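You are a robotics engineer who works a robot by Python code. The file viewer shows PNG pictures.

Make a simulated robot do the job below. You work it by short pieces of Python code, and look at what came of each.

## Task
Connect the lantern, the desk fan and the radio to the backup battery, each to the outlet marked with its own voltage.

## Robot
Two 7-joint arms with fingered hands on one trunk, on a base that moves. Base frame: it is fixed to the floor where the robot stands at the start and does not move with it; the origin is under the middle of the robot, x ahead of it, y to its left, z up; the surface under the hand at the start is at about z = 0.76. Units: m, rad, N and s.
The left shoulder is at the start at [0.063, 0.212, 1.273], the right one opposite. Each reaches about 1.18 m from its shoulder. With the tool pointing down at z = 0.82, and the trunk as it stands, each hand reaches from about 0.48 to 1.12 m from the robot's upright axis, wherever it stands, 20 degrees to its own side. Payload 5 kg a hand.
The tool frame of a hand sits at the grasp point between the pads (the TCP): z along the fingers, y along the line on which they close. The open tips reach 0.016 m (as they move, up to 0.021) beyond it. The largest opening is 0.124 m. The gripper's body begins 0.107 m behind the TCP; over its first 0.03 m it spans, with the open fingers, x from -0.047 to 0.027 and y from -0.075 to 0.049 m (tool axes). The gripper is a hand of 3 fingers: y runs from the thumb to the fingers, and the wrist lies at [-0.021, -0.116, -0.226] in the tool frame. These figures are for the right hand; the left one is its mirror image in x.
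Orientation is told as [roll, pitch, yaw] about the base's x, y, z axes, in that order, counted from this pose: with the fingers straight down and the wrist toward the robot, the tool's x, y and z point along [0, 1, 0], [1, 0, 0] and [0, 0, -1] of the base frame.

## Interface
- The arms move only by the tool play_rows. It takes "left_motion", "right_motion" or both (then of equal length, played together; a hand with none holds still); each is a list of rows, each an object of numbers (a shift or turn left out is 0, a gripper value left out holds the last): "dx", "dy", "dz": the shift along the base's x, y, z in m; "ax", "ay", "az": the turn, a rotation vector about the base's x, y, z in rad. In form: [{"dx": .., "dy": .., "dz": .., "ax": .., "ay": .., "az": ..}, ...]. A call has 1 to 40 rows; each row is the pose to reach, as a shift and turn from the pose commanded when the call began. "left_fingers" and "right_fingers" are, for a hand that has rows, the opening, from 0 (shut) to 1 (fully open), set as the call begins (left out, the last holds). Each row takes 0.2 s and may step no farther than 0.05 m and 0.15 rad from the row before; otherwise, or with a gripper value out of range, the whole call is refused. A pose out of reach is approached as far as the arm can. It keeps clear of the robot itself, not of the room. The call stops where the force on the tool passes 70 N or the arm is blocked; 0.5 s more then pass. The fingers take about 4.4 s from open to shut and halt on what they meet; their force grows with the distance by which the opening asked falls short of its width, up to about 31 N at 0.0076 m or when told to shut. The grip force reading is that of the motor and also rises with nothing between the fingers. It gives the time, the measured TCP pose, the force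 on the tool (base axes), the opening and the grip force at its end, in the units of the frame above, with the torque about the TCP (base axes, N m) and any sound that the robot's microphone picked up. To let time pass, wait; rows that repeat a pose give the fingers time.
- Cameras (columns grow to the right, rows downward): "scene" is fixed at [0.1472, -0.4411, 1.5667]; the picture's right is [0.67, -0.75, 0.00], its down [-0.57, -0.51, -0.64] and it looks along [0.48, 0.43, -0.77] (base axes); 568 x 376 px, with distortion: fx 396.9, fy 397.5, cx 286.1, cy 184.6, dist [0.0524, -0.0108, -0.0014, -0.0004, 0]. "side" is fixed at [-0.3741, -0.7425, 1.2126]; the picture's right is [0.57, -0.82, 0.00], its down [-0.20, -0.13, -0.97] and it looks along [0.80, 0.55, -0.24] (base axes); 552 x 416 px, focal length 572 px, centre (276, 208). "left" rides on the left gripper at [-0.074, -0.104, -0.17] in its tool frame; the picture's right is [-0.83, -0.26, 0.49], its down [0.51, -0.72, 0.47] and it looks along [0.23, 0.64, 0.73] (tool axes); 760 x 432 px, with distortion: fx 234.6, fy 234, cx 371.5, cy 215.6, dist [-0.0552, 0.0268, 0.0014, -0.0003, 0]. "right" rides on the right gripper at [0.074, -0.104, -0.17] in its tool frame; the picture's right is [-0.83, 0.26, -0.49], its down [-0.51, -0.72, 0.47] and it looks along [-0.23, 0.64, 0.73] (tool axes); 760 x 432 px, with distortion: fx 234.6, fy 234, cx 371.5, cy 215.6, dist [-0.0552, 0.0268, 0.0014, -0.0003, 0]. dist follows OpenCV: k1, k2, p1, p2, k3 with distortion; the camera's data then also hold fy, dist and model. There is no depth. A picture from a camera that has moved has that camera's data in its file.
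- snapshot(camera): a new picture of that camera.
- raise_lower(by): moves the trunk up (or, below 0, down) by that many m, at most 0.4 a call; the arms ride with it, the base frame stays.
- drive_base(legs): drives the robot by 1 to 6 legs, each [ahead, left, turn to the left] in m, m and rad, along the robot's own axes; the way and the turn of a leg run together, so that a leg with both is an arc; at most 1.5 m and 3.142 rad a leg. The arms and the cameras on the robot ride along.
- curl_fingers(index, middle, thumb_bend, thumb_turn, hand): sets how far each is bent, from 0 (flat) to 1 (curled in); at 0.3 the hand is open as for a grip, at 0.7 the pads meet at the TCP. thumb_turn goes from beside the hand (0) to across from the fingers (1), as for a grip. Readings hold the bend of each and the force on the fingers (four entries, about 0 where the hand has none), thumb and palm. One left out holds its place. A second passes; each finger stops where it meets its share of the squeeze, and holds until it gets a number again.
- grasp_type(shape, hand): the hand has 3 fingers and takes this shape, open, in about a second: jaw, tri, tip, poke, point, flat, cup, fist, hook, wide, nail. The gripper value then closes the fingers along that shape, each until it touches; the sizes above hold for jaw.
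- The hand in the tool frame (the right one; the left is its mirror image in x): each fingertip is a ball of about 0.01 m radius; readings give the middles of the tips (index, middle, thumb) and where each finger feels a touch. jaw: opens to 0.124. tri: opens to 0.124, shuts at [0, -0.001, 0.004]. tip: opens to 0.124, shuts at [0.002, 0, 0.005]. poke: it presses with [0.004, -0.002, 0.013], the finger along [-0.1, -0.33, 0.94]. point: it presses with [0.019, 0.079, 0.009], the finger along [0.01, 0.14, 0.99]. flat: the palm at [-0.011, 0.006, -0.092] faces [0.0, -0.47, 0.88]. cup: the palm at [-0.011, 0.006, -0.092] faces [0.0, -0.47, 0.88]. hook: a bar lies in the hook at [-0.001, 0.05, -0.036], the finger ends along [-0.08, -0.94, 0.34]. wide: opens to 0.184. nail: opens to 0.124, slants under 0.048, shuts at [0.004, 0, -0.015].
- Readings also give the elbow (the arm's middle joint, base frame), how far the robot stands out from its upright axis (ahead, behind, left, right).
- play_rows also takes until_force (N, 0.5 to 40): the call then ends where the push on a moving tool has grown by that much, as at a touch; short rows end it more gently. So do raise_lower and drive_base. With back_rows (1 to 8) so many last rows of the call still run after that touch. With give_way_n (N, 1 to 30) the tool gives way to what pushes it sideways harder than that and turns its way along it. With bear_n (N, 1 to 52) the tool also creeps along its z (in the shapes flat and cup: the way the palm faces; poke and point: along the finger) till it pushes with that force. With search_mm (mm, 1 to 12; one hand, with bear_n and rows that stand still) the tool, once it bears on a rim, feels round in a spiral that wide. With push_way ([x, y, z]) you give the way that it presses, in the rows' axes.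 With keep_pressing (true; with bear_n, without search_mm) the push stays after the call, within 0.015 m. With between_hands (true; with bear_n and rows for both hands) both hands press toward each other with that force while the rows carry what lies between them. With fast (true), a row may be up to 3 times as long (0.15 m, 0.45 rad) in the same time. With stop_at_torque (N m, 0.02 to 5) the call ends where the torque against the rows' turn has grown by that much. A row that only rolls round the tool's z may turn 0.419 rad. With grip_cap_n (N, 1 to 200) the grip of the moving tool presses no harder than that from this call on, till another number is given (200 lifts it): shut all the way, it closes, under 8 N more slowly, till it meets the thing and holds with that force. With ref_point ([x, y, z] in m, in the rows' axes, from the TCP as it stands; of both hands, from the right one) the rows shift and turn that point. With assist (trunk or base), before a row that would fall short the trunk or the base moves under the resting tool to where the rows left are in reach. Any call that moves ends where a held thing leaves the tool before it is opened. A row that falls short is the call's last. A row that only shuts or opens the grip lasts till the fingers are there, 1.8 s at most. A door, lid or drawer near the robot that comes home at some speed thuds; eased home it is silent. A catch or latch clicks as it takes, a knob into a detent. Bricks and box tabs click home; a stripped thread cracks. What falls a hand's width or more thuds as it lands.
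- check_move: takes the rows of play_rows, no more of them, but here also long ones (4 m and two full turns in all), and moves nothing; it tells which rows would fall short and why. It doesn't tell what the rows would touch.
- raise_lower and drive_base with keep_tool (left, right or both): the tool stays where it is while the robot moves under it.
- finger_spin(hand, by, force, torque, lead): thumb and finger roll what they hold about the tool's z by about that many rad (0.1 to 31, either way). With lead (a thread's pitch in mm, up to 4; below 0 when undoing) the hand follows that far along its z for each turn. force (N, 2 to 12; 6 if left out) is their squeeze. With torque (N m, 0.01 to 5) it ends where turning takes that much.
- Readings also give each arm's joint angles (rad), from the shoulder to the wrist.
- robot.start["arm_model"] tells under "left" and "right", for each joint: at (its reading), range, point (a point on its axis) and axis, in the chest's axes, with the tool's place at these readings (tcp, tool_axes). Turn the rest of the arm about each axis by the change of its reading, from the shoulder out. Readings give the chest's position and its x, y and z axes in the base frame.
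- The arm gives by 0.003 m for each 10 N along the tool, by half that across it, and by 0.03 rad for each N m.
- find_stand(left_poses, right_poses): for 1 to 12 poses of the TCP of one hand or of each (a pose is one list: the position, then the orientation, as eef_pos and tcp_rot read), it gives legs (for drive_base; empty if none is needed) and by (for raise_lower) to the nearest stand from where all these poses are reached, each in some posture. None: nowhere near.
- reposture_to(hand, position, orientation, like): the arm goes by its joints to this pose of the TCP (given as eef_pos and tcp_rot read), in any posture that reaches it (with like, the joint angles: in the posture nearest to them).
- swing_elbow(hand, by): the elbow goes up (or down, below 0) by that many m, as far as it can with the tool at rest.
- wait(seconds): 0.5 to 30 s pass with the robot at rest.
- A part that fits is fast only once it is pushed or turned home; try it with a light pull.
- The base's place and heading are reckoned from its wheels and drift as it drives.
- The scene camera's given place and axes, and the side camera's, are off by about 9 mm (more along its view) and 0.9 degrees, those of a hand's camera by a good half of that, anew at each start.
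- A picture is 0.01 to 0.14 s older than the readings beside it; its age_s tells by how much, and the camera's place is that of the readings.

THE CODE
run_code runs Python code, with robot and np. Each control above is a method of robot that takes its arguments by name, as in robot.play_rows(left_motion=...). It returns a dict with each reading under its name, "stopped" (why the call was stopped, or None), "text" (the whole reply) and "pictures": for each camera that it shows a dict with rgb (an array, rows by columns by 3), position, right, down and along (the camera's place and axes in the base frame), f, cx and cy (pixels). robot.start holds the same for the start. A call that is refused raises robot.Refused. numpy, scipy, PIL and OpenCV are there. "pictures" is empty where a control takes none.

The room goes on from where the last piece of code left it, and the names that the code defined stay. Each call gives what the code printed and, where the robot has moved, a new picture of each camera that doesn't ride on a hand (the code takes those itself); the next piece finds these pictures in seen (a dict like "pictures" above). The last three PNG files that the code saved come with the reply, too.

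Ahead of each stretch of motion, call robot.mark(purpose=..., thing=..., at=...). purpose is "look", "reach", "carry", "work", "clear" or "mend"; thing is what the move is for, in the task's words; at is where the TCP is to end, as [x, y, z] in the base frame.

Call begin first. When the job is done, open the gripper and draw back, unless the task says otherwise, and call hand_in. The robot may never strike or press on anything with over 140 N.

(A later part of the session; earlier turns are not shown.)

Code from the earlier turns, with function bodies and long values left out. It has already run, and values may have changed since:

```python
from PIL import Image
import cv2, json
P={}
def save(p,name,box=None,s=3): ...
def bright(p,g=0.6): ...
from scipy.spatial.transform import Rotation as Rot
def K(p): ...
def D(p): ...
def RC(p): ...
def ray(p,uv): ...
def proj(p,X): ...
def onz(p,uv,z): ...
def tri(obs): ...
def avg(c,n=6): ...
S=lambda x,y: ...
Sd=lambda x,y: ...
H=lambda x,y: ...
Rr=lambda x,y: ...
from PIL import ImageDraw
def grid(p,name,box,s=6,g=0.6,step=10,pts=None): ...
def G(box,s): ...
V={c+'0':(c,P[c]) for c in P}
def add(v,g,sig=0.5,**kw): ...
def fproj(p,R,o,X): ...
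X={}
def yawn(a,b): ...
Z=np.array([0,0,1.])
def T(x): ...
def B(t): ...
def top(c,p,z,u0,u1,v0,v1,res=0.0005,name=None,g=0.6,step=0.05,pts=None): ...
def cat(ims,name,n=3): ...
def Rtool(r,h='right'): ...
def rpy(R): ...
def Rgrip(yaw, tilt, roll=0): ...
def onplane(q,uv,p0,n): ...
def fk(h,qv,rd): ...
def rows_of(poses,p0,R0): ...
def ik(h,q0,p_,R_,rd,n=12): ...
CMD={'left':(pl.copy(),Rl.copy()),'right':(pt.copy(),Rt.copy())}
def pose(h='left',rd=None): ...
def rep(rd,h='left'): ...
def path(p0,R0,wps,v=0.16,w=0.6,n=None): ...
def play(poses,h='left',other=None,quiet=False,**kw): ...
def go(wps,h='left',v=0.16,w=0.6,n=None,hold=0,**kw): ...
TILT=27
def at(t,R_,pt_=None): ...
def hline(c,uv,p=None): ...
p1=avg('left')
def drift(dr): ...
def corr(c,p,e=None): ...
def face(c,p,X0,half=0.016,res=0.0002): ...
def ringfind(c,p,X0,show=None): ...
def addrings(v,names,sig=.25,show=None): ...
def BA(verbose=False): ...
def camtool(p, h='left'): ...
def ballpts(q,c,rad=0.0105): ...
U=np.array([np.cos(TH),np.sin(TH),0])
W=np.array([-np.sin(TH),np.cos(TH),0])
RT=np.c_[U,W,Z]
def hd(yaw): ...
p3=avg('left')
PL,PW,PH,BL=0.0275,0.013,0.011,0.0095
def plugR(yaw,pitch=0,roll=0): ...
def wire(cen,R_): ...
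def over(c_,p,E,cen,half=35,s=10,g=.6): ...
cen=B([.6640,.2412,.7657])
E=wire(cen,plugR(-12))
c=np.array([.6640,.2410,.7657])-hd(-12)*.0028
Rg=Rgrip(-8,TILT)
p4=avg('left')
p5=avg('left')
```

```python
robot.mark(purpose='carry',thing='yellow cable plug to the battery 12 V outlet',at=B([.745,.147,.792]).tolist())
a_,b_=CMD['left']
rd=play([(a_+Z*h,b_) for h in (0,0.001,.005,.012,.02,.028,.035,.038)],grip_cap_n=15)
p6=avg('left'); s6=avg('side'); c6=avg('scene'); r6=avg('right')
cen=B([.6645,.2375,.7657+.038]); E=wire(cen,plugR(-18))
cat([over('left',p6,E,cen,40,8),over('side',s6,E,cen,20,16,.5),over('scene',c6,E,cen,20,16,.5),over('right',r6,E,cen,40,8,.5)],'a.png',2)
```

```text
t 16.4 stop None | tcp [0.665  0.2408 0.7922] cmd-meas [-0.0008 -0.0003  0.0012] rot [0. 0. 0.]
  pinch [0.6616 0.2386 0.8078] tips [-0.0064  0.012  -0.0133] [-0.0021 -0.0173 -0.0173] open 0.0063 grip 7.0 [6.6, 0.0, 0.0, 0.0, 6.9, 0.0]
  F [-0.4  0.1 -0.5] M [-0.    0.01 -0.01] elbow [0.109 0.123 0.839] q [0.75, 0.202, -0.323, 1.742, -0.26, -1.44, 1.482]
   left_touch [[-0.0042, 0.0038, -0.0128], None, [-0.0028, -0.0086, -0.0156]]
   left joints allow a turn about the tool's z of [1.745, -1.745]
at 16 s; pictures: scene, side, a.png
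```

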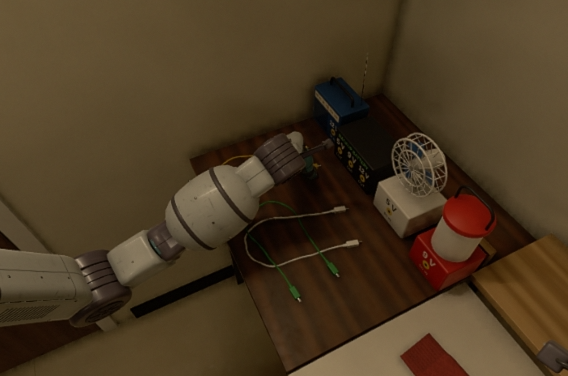

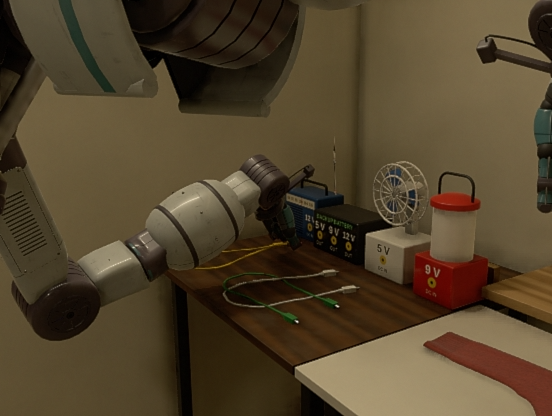

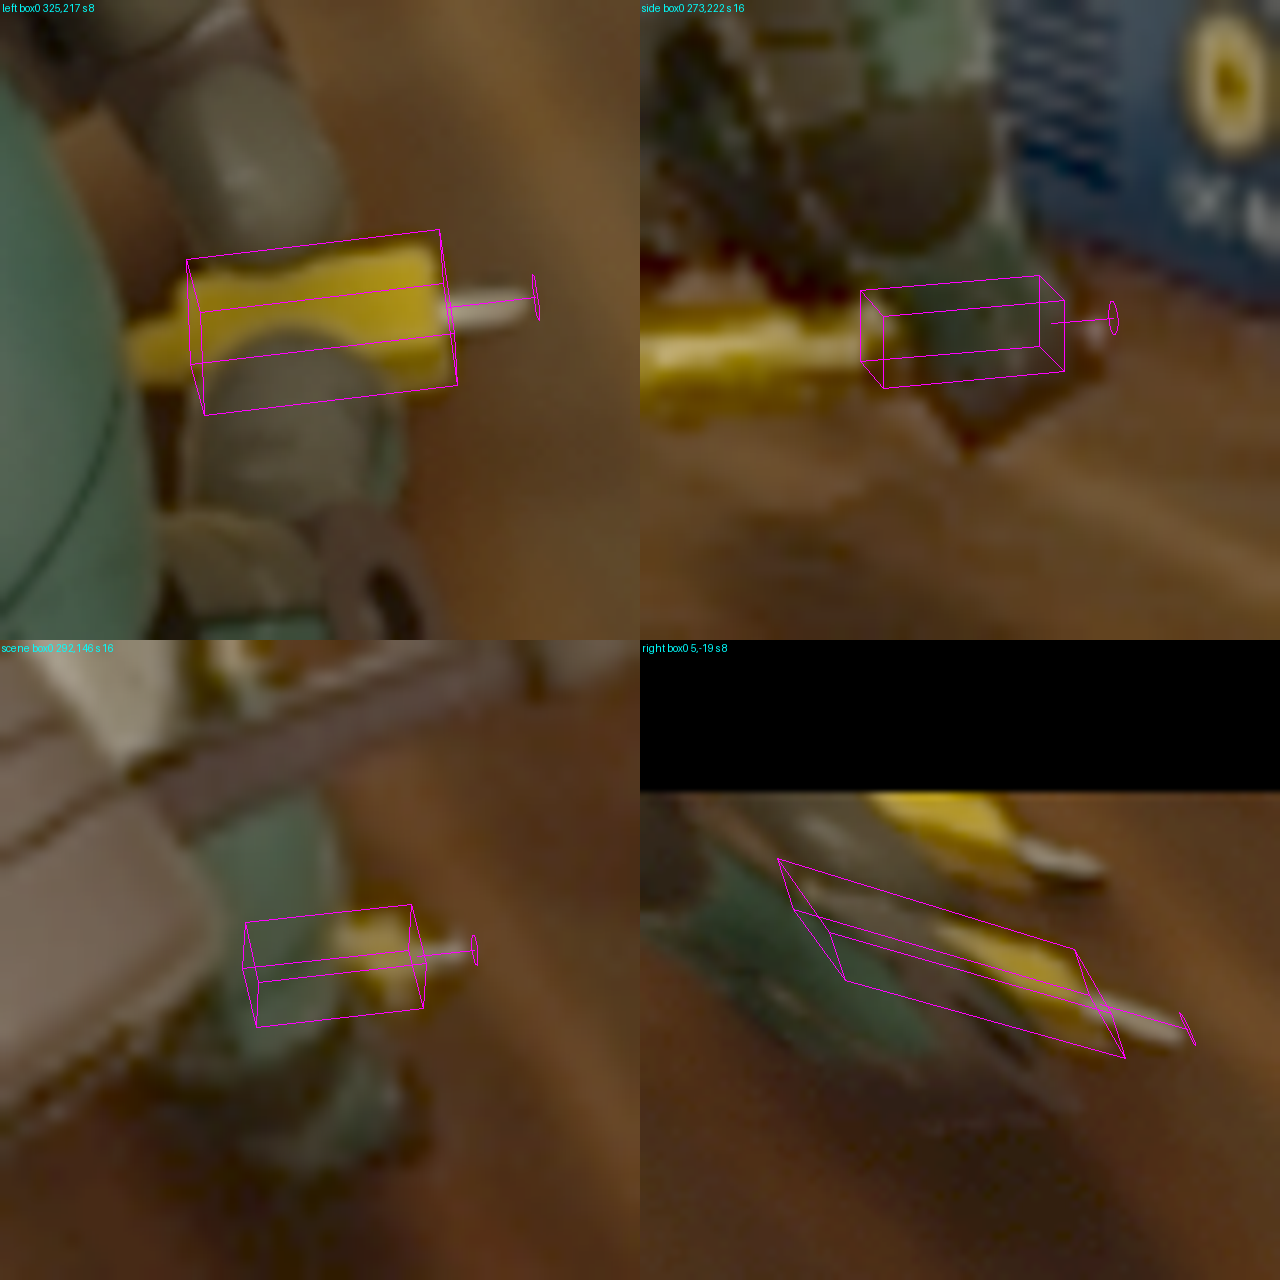

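```python
def sethold(p,cen,R_):
    a_,b_=camtool(p); return ((cen-a_)@b_, b_.T@R_)
def held(p):
    a_,b_=camtool(p) if isinstance(p,dict) else p; return a_+b_@HOLD[0], b_@HOLD[1]
HOLD=sethold(p6,B([.6639,.2371,.8025]),plugR(-18.5)); print(HOLD)
def plugto(front,R_):
    # tool pose which puts the middle of the plug body's front face at `front` (base frame)
    Rt_=R_@HOLD[1].T; return (front-R_[:,0]*PL/2-Rt_@HOLD[0],Rt_)
FY=0.25
def insp(n,gap,roll=0,off=(0,0)): return plugto(X[n]-U*gap+W*off[0]+Z*off[1],plugR(FY,0,roll))
tg=insp('b12',BL+.005); mid=insp('b12',BL+.028,off=(.022,.003)); mid=(mid[0],Rot.from_rotvec([0,0,-.06]).as_matrix()@mid[1])
robot.mark(purpose='carry',thing='yellow cable plug to the battery 12 V outlet',at=insp('b12',0)[0].tolist())
rd=go([mid,tg],v=.09,left_fingers=0.0,grip_cap_n=15)
def ringE(n,Xn=None):
    Xn=X[n] if Xn is None else Xn; E=[]
    for r_ in(.0028,.0105):
        cir=[Xn+r_*(W*np.cos(t)+Z*np.sin(t)) for t in np.linspace(0,2*np.pi,25)]; E+=list(zip(cir[:-1],cir[1:]))
    return E
def look(n=None,name='a.png'):
    global pL,pS,pC,pR
    pL=avg('left');pS=avg('side',3);pC=avg('scene',3);pR=avg('right',3)
    cen,R_=held(pL); E=wire(cen,R_)+(ringE(n) if n else []); f=cen+R_[:,0]*PL/2
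    print('plug front',T(f),'tip',T(f+R_[:,0]*BL),'ypr',Rot.from_matrix(RT.T@R_).as_euler('ZYX',degrees=True).round(1),'socket',T(X[n]) if n else '')
    cat([over('left',pL,E,f,45,7),over('left',pL,[],f,45,7),over('side',pS,E,f,21,15,.5),over('scene',pC,E,f,21,15,.5)],name,2)
look('b12')
```

```text
(array([-0.0047, -0.0034, -0.0094]), array([[-0.8785, -0.1599, -0.4502],
       [-0.1814,  0.9834,  0.0047],
       [ 0.4419,  0.0858, -0.8929]]))
t 18.6 stop None | tcp [0.7282 0.1509 0.7891] cmd-meas [ 0.0011 -0.0002  0.002 ] rot [ 0.13  0.14 -0.4 ]
  pinch [0.726  0.1474 0.8044] tips [-0.0064  0.012  -0.0133] [-0.0024 -0.0179 -0.0165] open 0.0058 grip 8.5 [7.7, 0.1, 0.0, 0.0, 7.8, 0.0]
  F [-0.2  0.1  0.1] M [0.03 0.   0.  ] elbow [0.21  0.084 0.871] q [0.932, 0.065, -0.565, 1.504, -0.443, -1.698, 1.929]
   left_touch [[-0.0038, 0.0046, -0.0134], None, [-0.0032, -0.0082, -0.015]]
   left joints allow a turn about the tool's z of [6.283, -1.745]
plug front [0.7443 0.1477 0.801 ] tip [0.7538 0.1478 0.801 ] ypr [ 0.6 -0.2 -0.1] socket [0.7581 0.1474 0.8017]
at 19 s; pictures: scene, side, a.png
```

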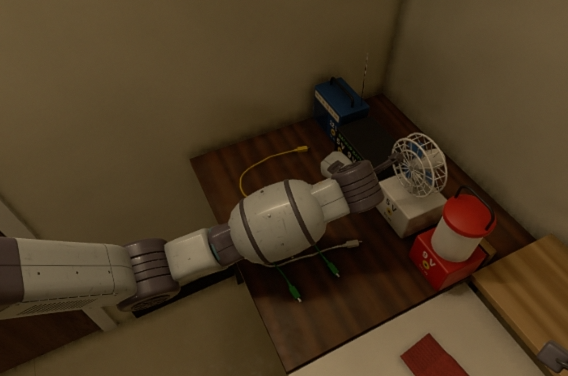

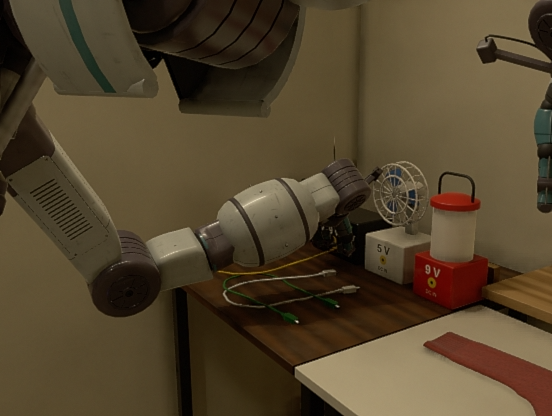

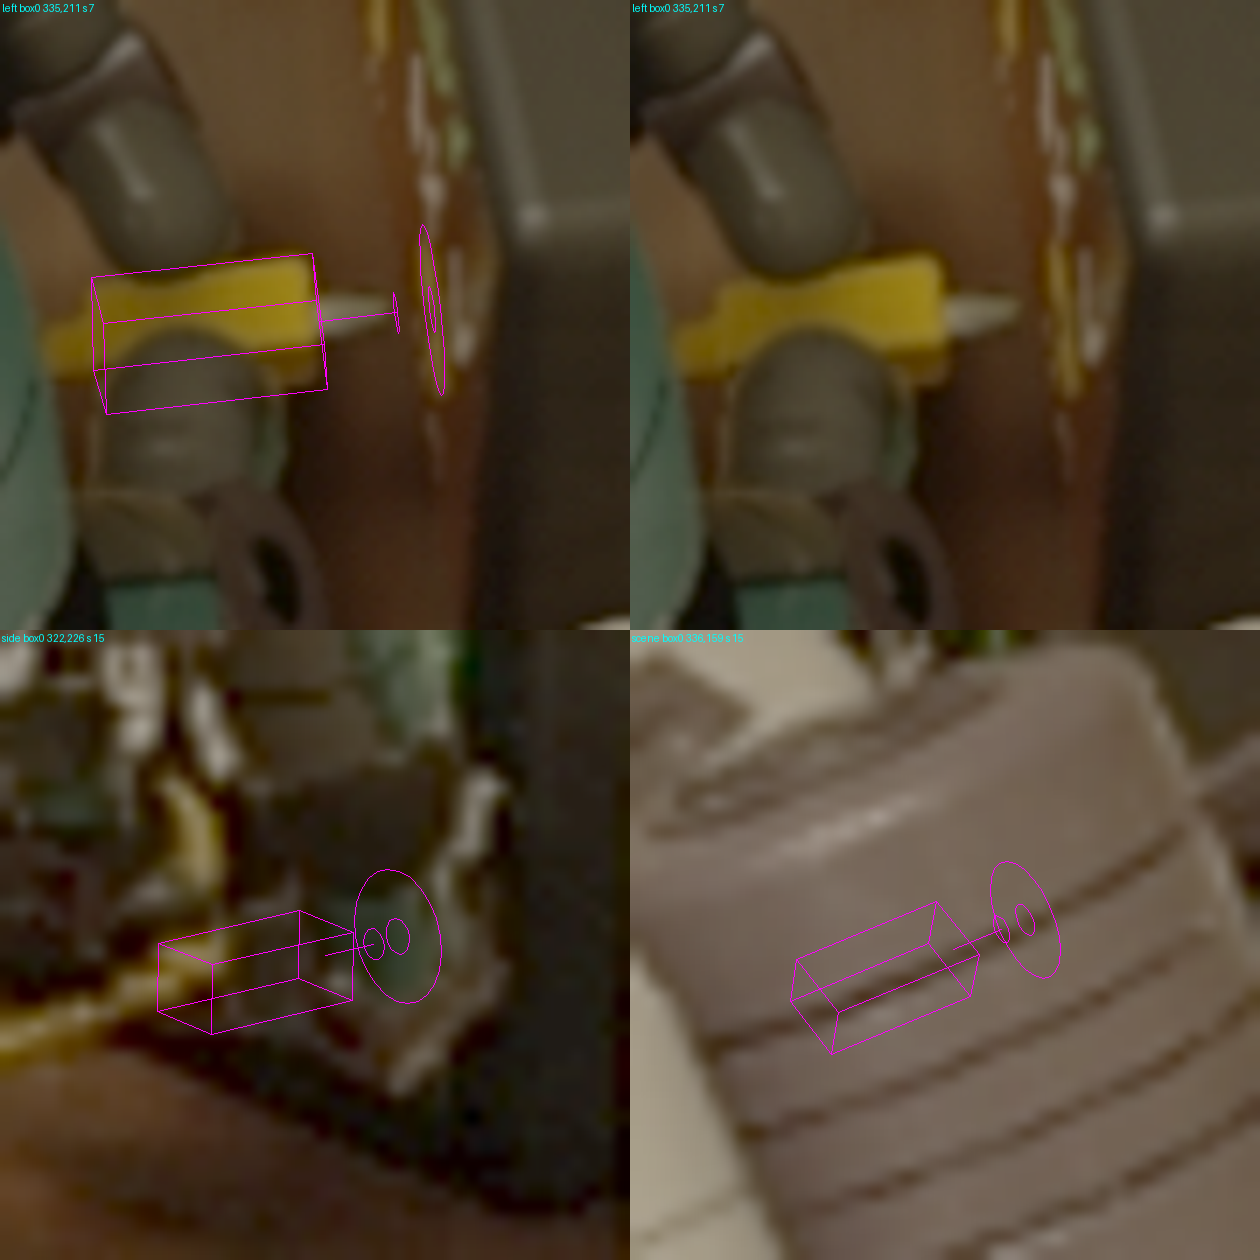

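```python
def sect(p,X0,name='b.png',ur=(-.05,.012),hw=.018,res=.00005):
    # picture resampled on the plane through the socket axis that faces the camera
    q=corr('left',p); d=q['position']-X0; d-=U*(d@U); d/=np.linalg.norm(d); e=np.cross(d,U)
    a,b=np.meshgrid(np.arange(*ur,res),np.arange(hw,-hw,-res)); Xs=X0+a.ravel()[:,None]*U+b.ravel()[:,None]*e
    uv=fproj(q,RC(q),q['position'],Xs).astype(np.float32)
    im=cv2.remap(p['rgb'],uv[:,0].reshape(a.shape),uv[:,1].reshape(a.shape),cv2.INTER_CUBIC)
    I=Image.fromarray(bright(im,.55)); dr=ImageDraw.Draw(I)
    for k in range(int(ur[0]*1000),int(ur[1]*1000),5):
        dr.text(((k/1000-ur[0])/res-6,2),str(k),fill='cyan')
        for m in range(-15,16,5):
            x,y=(k/1000-ur[0])/res,(hw-m/1000)/res; dr.line([(x-(8 if m==0 else 2),y),(x+(8 if m==0 else 2),y)],fill='cyan');dr.line([(x,y-2),(x,y+2)],fill='cyan')
    I.save(name); print('up in picture =',T(e))
    f=im.astype(float); y=(np.minimum(f[...,0],f[...,1]*1.25)-f[...,2]*1.5)[:,np.abs(a[0]-.0005)<.0012].mean(1)
    print('ring profile',[(int(round(b[i,0]*1000)),int(y[i])) for i in range(0,len(y),20)])
    return e
e=sect(pL,X['b12'])
```

```text
up in picture = [-0.      0.8593  0.5115]
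ring profile [(18, 18), (17, 17), (16, 14), (15, 12), (14, 14), (13, 16), (12, 16), (11, 15), (10, 17), (9, 19), (8, 25), (7, 31), (6, 35), (5, 38), (4, 38), (3, 37), (2, 35), (1, 34), (0, 32), (-1, 30), (-2, 30), (-3, 31), (-4, 32), (-5, 33), (-6, 34), (-7, 33), (-8, 32), (-9, 28), (-10, 23), (-11, 16), (-12, 11), (-13, 9), (-14, 9), (-15, 9), (-16, 8), (-17, 8)]
at 19 s; pictures: b.png
```

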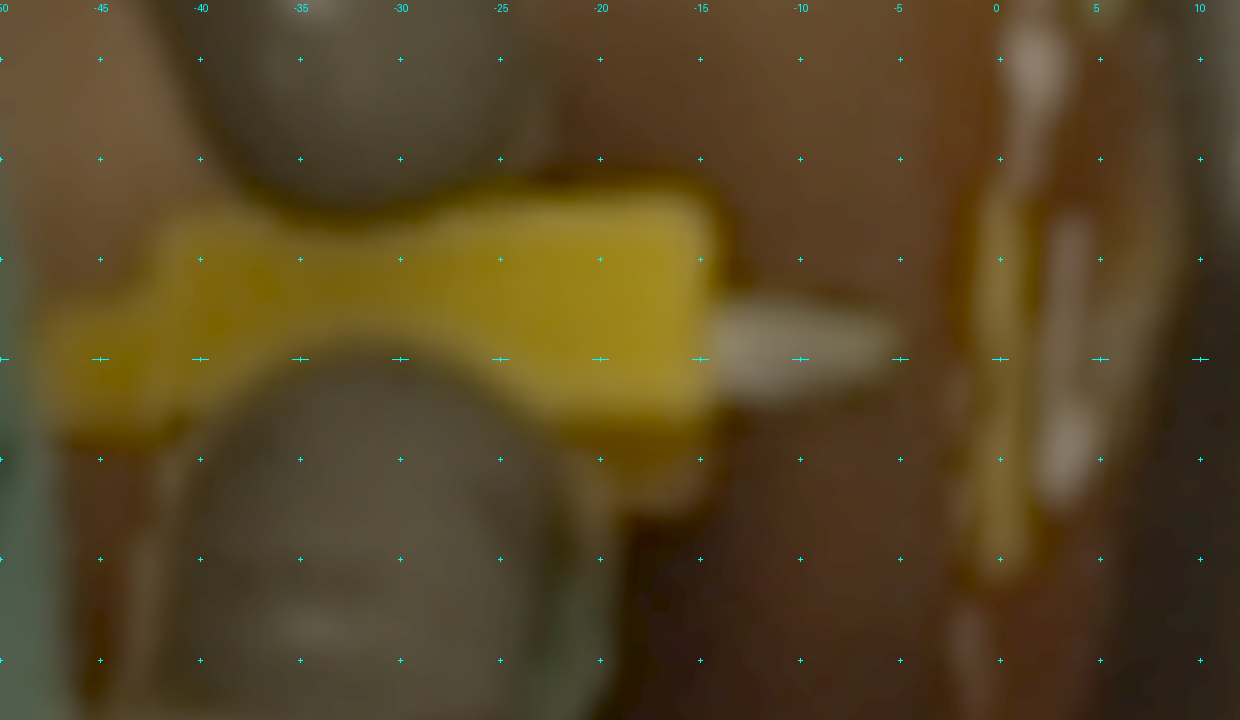

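```python
def nudge(d,pitch=0,yaw=0,base=None):
    # shift (table frame, m) and turn about the plug tip, from the commanded pose
    a_,b_=base or CMD['left']; cen,R_=held((a_,b_)); tip=cen+R_[:,0]*(PL/2+BL)
    Q=Rot.from_rotvec(-W*np.radians(pitch)+Z*np.radians(yaw)).as_matrix()
    return (tip+Q@(a_-tip)+B(d),Q@b_)
robot.mark(purpose='work',thing='yellow plug into the battery 12 V outlet',at=insp('b12',0)[0].tolist())
al=nudge([0,-.0014,-.0012],pitch=-2)
rd=play([(al[0]+U*s,al[1]) for s in (.001,.0025,.004,.0055,.007,.0085,.010,.0115,.013,.0145,.016)],until_force=5)
look('b12'); e=sect(pL,X['b12'])
```

```text
t 20.6 stop stopped in row 7 (left hand): the force on the tool changed by as much as was asked; the commanded pose now lies on the row's line, as far along as the tool got | tcp [0.735  0.1498 0.7908] cmd-meas [ 0.0099 -0.0005 -0.    ] rot [ 0.12  0.33 -0.19]
  pinch [0.7332 0.1474 0.8065] tips [-0.0064  0.012  -0.0133] [-0.0028 -0.0159 -0.017 ] open 0.0063 grip 15.8 [14.2, 0.0, 0.0, 0.1, 14.3, 0.0]
  F [-0.9 -0.8 -1.1] M [-0.02  0.01  0.01] elbow [0.223 0.079 0.88 ] q [0.955, 0.049, -0.564, 1.47, -0.442, -1.716, 1.908]
   left_touch [[-0.0017, 0.0057, -0.0118], None, [-0.0008, -0.008, -0.0124]]
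   left joints allow a turn about the tool's z of [2.443, -1.745]
   stopped in row 7 (left hand) the force on the tool changed by as much as was asked; the commanded pose now lies on the row's line, as far along as the tool got
plug front [0.7489 0.1465 0.7999] tip [0.7584 0.1466 0.7996] ypr [ 0.4  1.5 -0. ] socket [0.7581 0.1474 0.8017]
up in picture = [-0.      0.8546  0.5193]
ring profile [(18, 16), (17, 16), (16, 15), (15, 15), (14, 15), (13, 14), (12, 15), (11, 17), (10, 18), (9, 20), (8, 21), (7, 20), (6, 20), (5, 19), (4, 19), (3, 20), (2, 20), (1, 21), (0, 21), (-1, 20), (-2, 21), (-3, 19), (-4, 17), (-5, 14), (-6, 14), (-7, 13), (-8, 12), (-9, 10), (-10, 9), (-11, 7), (-12, 7), (-13, 6), (-14, 6), (-15, 5), (-16, 5), (-17, 4)]
at 21 s; pictures: scene, side, a.png, b.png
```

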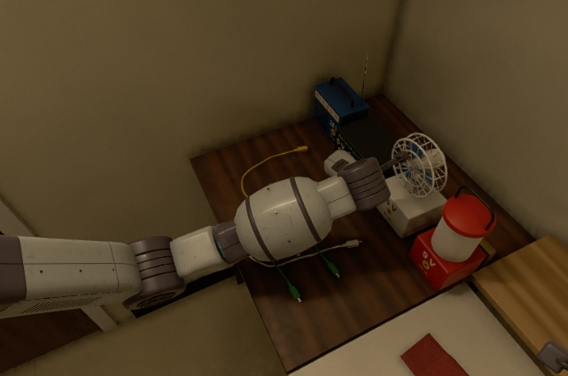

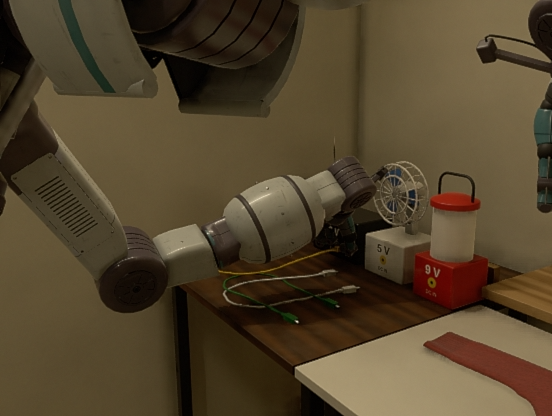

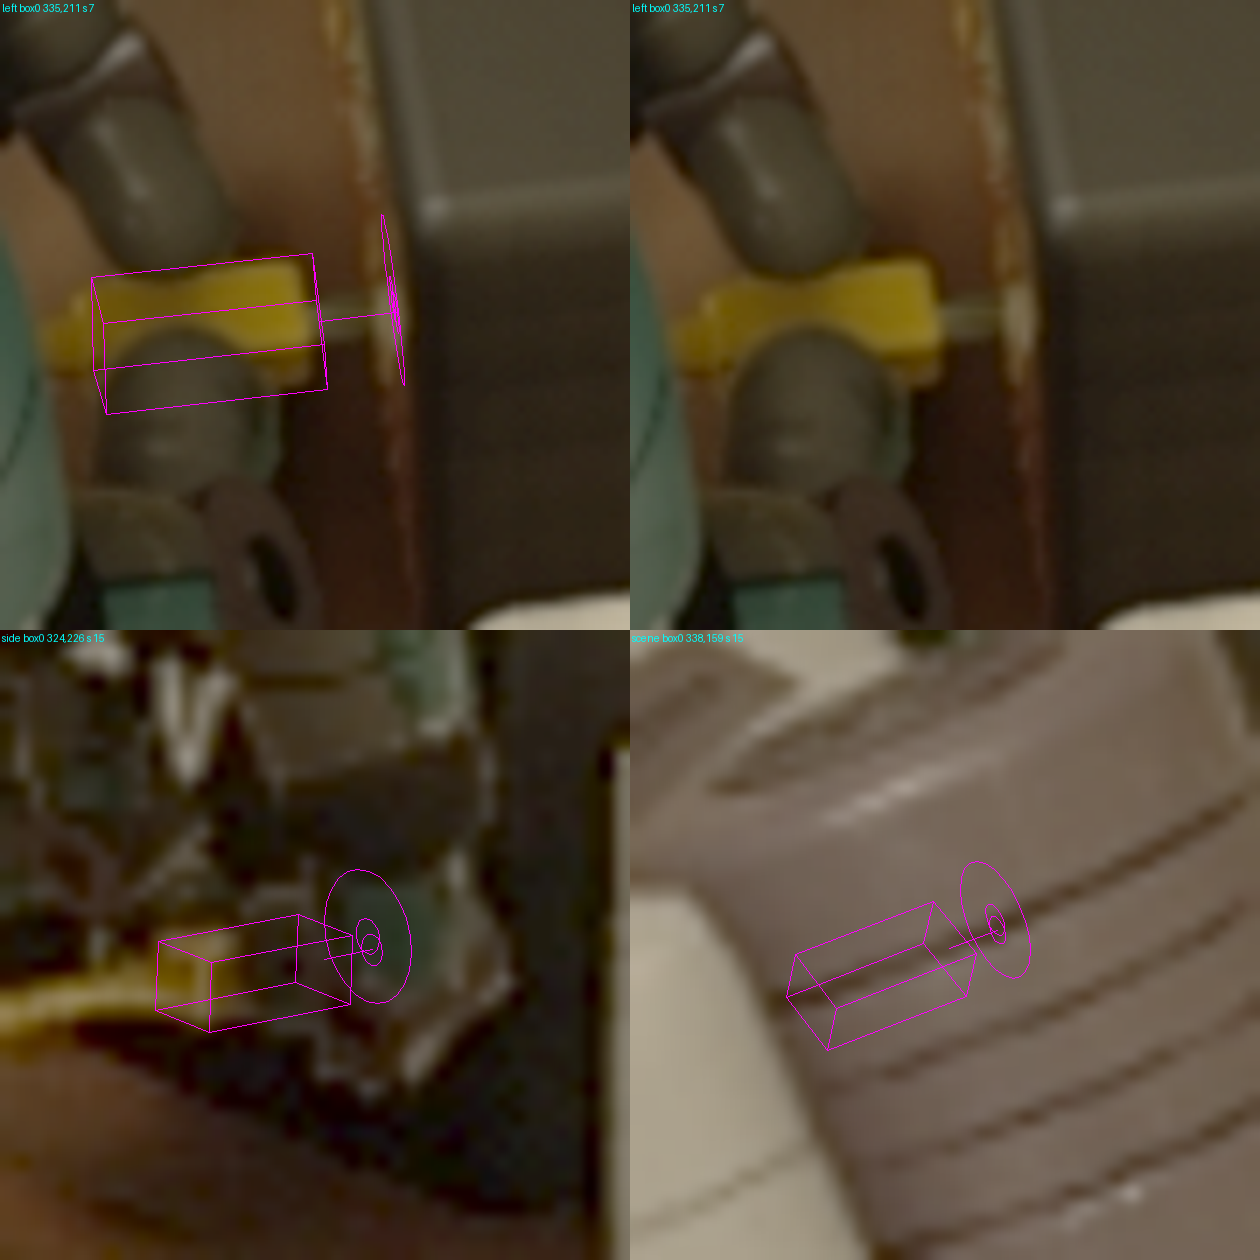

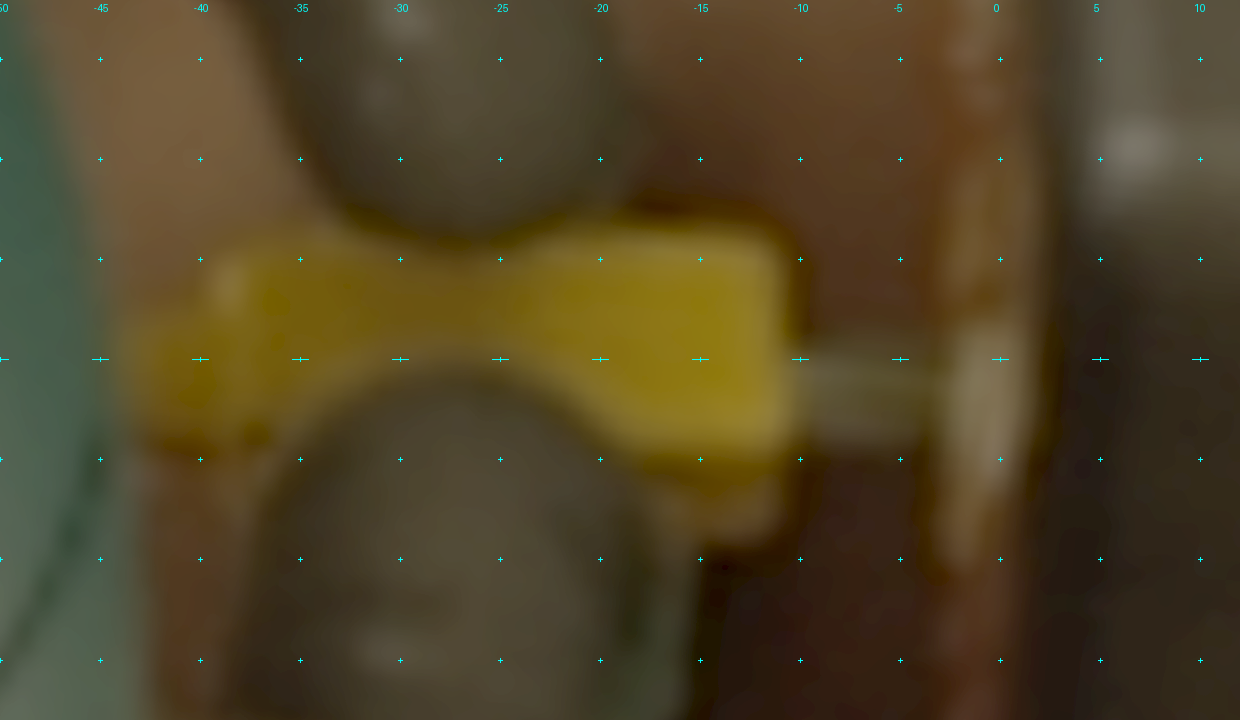

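```python
pR=avg('right',8); pS=avg('side',8)
cen,R_=held(pL); E=wire(cen,R_)+ringE('b12'); f=cen+R_[:,0]*PL/2
cat([over('right',pR,E,f,35,10,.45),over('right',pR,[],f,35,10,.45),over('side',pS,E,cen,14,25,.4),over('side',pS,[],cen,14,25,.4)],'a.png',2)
grid(pL,'b.png',(280,0,760,432),3,g=.6,step=20,pts=proj(corr('left',pL),[X[n] for n in ['b5','b9','b12','fan','bTR','bTL','fTL','fTR','y1t','w1t','w2t','fBL','rTL','rTR']]))
print(T(corr('left',pL)['position']),T(X['hub']),T(camtool(pL)[0]))
```

```text
[0.7493 0.041  0.9768] [0.7829 0.0327 0.942 ] [0.7343 0.1498 0.7898]
at 21 s; pictures: a.png, b.png
```

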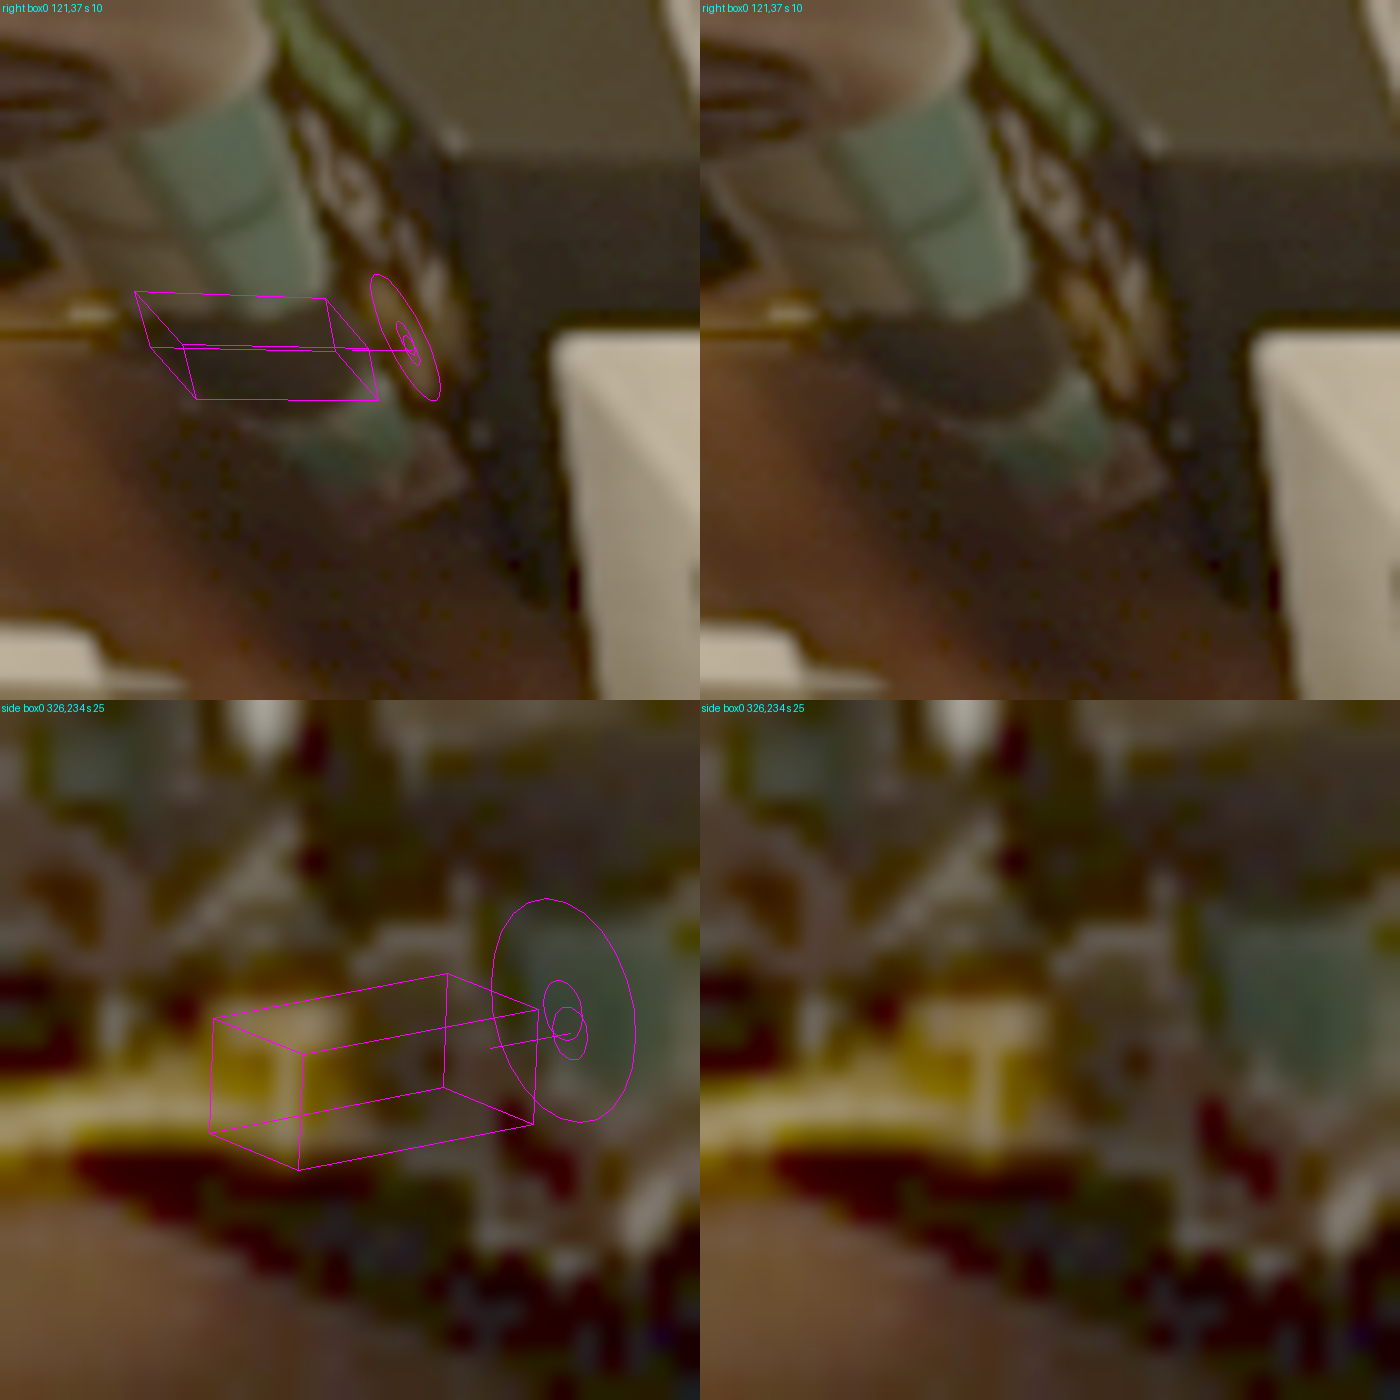

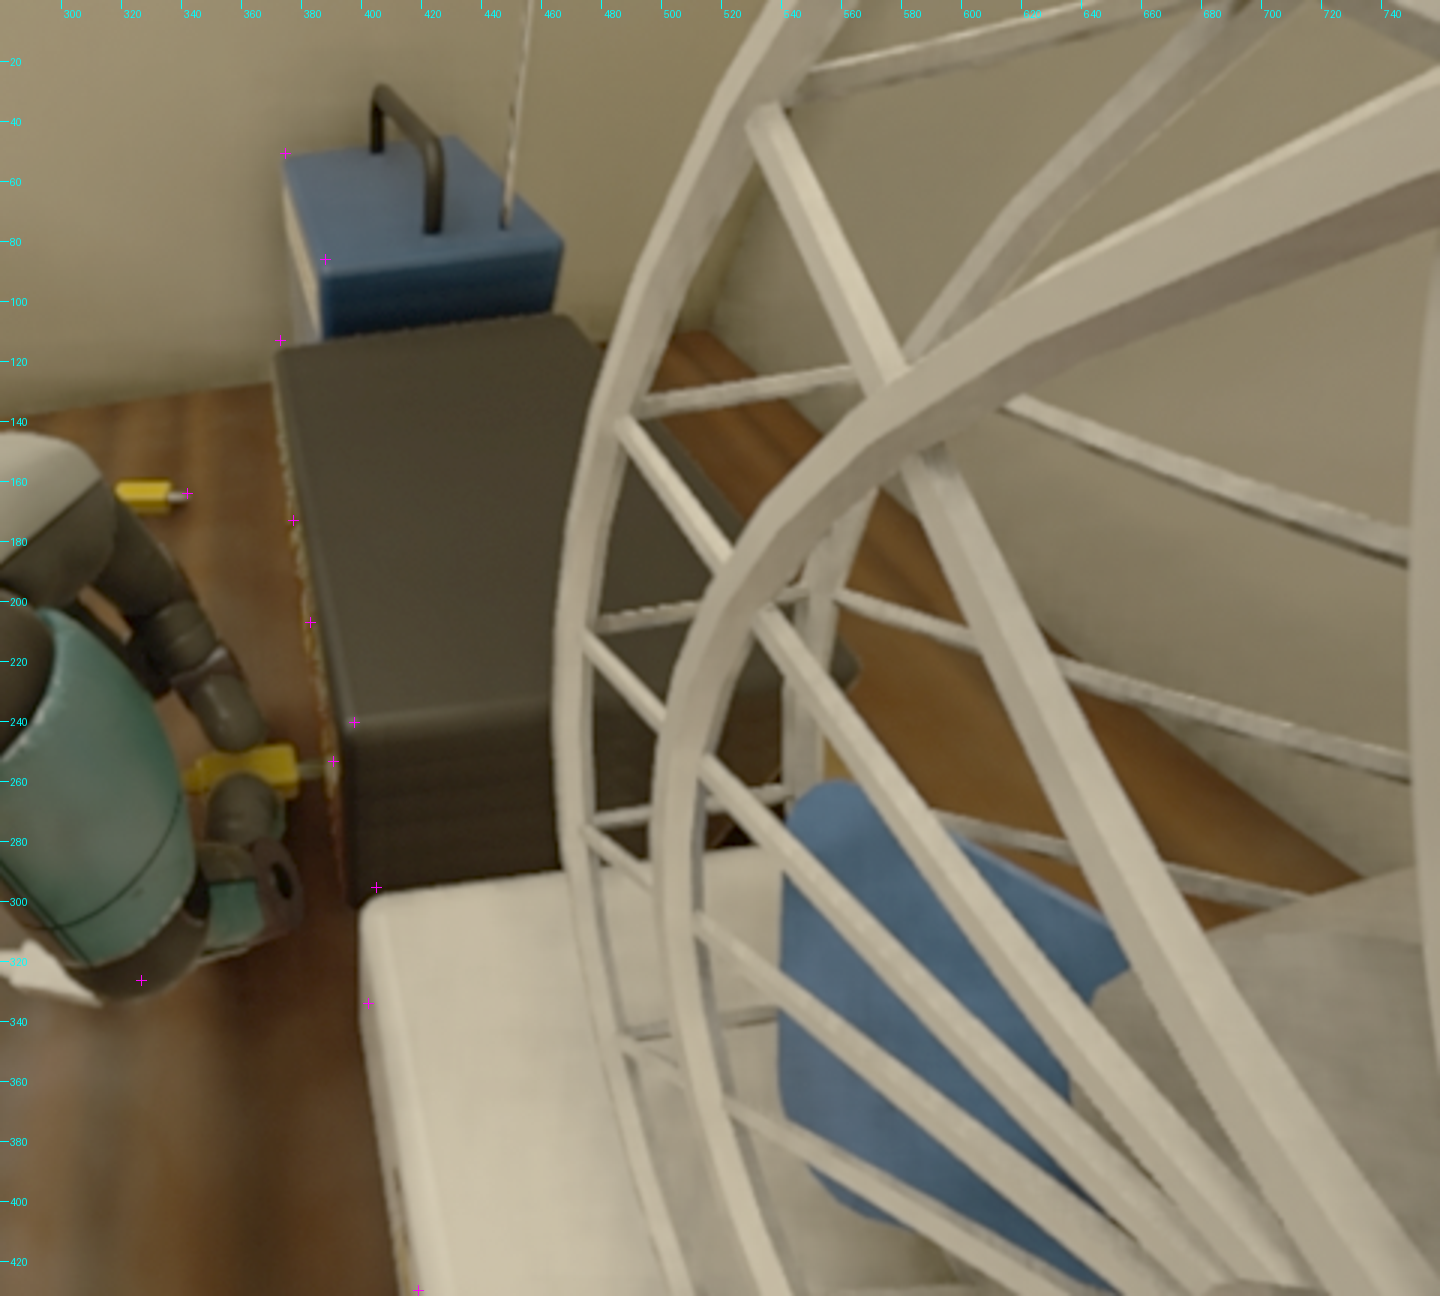

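```python
CMD['left']=camtool(pL)
rd=play([CMD['left']]*3,left_fingers=0.0,grip_cap_n=25,bear_n=8,search_mm=3,push_way=U.tolist())
print([l for l in rd['text'].split('\n') if not l.startswith(('left_','right_'))])
look('b12'); e=sect(pL,X['b12'])
```

```text
t 36.3 stop stopped in row 3 (left hand): it sank and bears again, or is held from two sides; the commanded pose is now the measured one | tcp [0.7474 0.1531 0.7903] cmd-meas [-0.0131 -0.0034 -0.0005] rot [-0.23 -0.9   0.23]
  pinch [0.7454 0.1503 0.805 ] tips [-0.0065  0.011  -0.0127] [-0.001  -0.0154 -0.0162] open 0.0028 grip 25.2 [22.0, 0.1, 0.0, 0.1, 22.9, 0.1]
  F [-2.5 -0.3  0.1] M [-0.03  0.02 -0.01] elbow [0.235 0.072 0.883] q [0.972, 0.021, -0.541, 1.421, -0.463, -1.695, 1.883]
   left_mean force [-4.33, 1.7, 0.28]
   left_touch [[0.0004, 0.0048, -0.0049], None, [0.002, -0.0071, -0.0075]]
   right_mean force [0.0, -0.08, -0.01]
   left joints allow a turn about the tool's z of [2.443, -1.745]
   the left tool went since the first touch [0.0123, -0.0025, -0.0005]
   stopped in row 3 (left hand) it sank and bears again, or is held from two sides; the commanded pose is now the measured one
['time: 36.3', "left joints allow a turn about the tool's z of: [2.443, -1.745]", 'the left tool went since the first touch: [0.0123, -0.0025, -0.0005]', 'trunk travel left (down, up): [-0.464, 0.099]', 'robot x, y, heading: [-0.0952, -0.2293, 0.005]', 'stands out: [0.865, 0.26, 0.291, 0.756]', 'chest position: [-0.0523, -0.2287, 1.2799]', 'chest axes: [[0.9123, 0.0071, -0.4094], [-0.0079, 1.0, -0.0001], [0.4093, 0.0033, 0.9124]]', 'stopped in row 3 (left hand): it sank and bears again, or is held from two sides; the commanded pose is now the measured one']
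plug front [0.763  0.1489 0.7998] tip [0.7725 0.149  0.7994] ypr [0.3 2.4 0.2] socket [0.7581 0.1474 0.8017]
up in picture = [-0.      0.8576  0.5143]
ring profile [(18, 4), (17, 5), (16, 4), (15, 4), (14, 4), (13, 4), (12, 2), (11, -1), (10, -1), (9, 1), (8, 4), (7, 6), (6, 6), (5, 5), (4, 5), (3, 4), (2, 4), (1, 3), (0, 2), (-1, 3), (-2, 3), (-3, 3), (-4, 3), (-5, 3), (-6, 3), (-7, 3), (-8, 3), (-9, 3), (-10, 2), (-11, 2), (-12, 2), (-13, 3), (-14, 3), (-15, 3), (-16, 3), (-17, 2)]
at 37 s; pictures: scene, side, a.png, b.png
```

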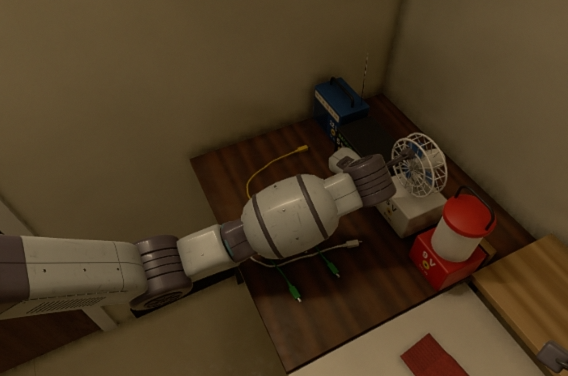

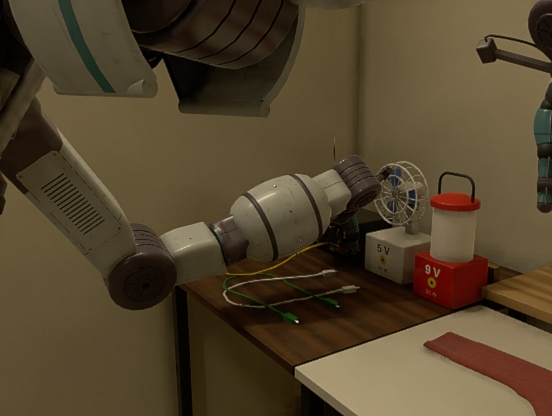

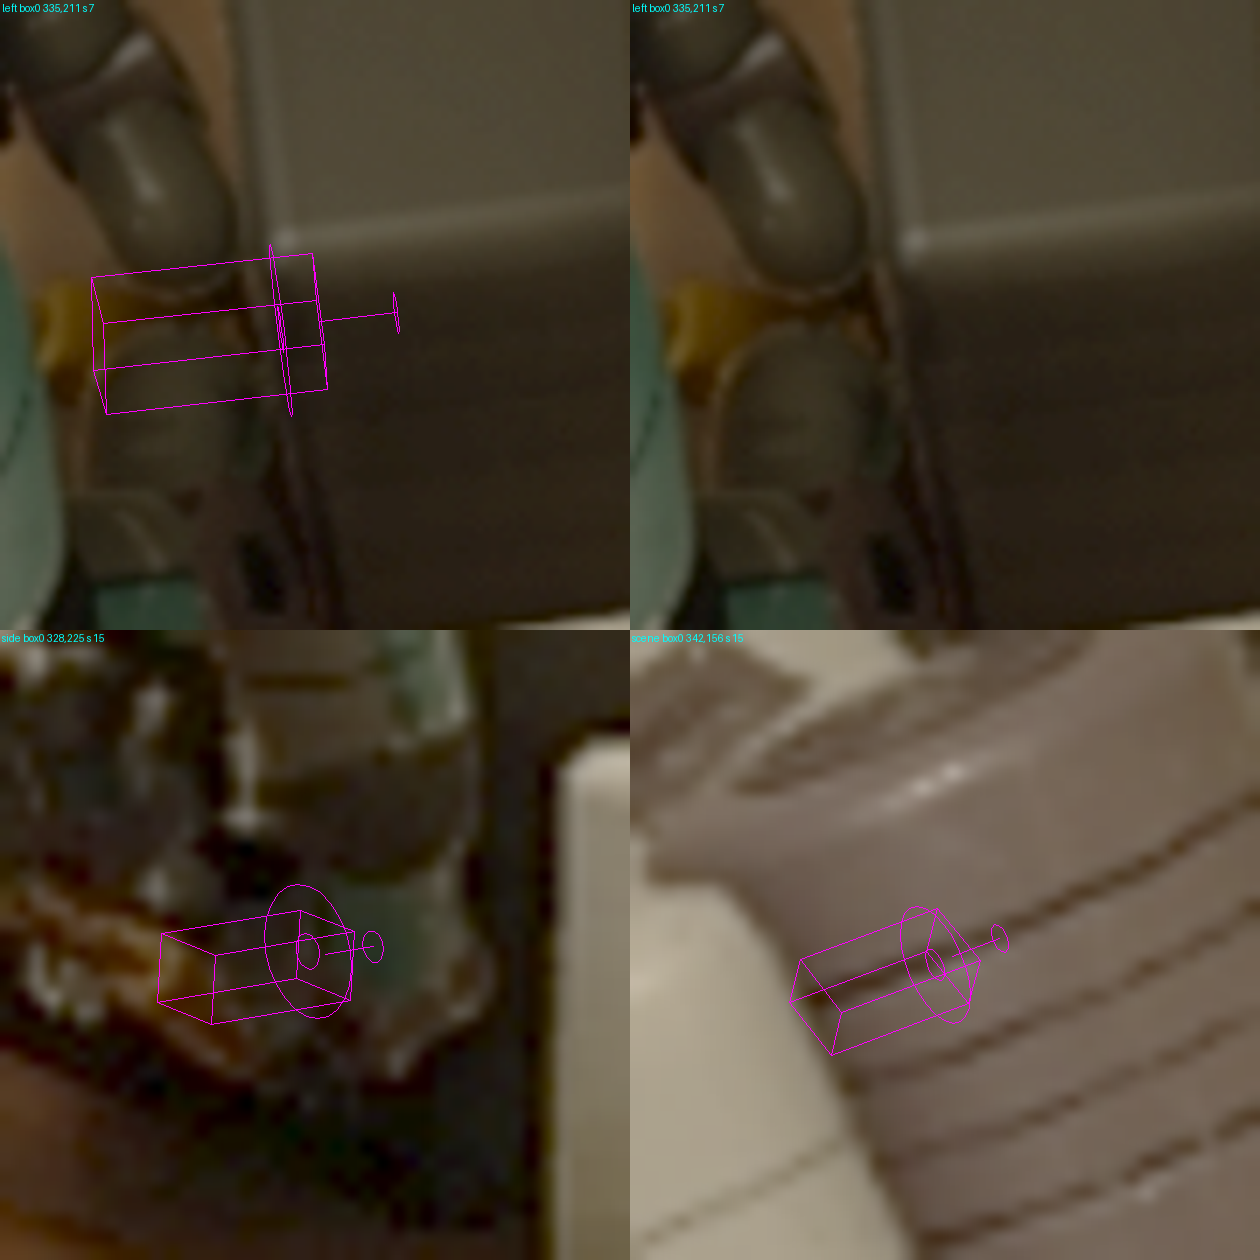

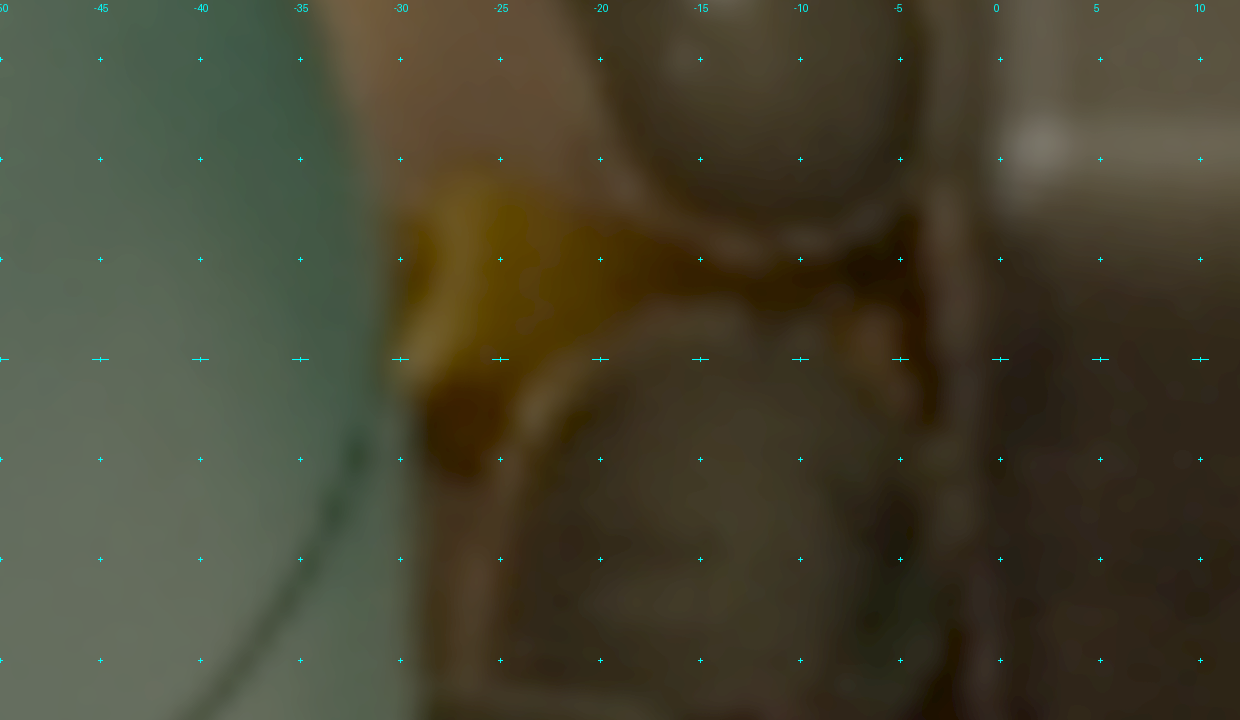

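```python
pR=avg('right',8); pS=avg('side',8)
cen,R_=held(pL); E=wire(B([.7375,.1485,.7965]),plugR(0,-40))+ringE('b12'); f=cen+R_[:,0]*PL/2
cat([over('right',pR,E,cen,50,7,.45),over('right',pR,[],cen,50,7,.45),over('side',pS,E,cen,25,14,.4),over('side',pS,[],cen,25,14,.4)],'a.png',2)
```

```text
at 40 s; pictures: a.png
```

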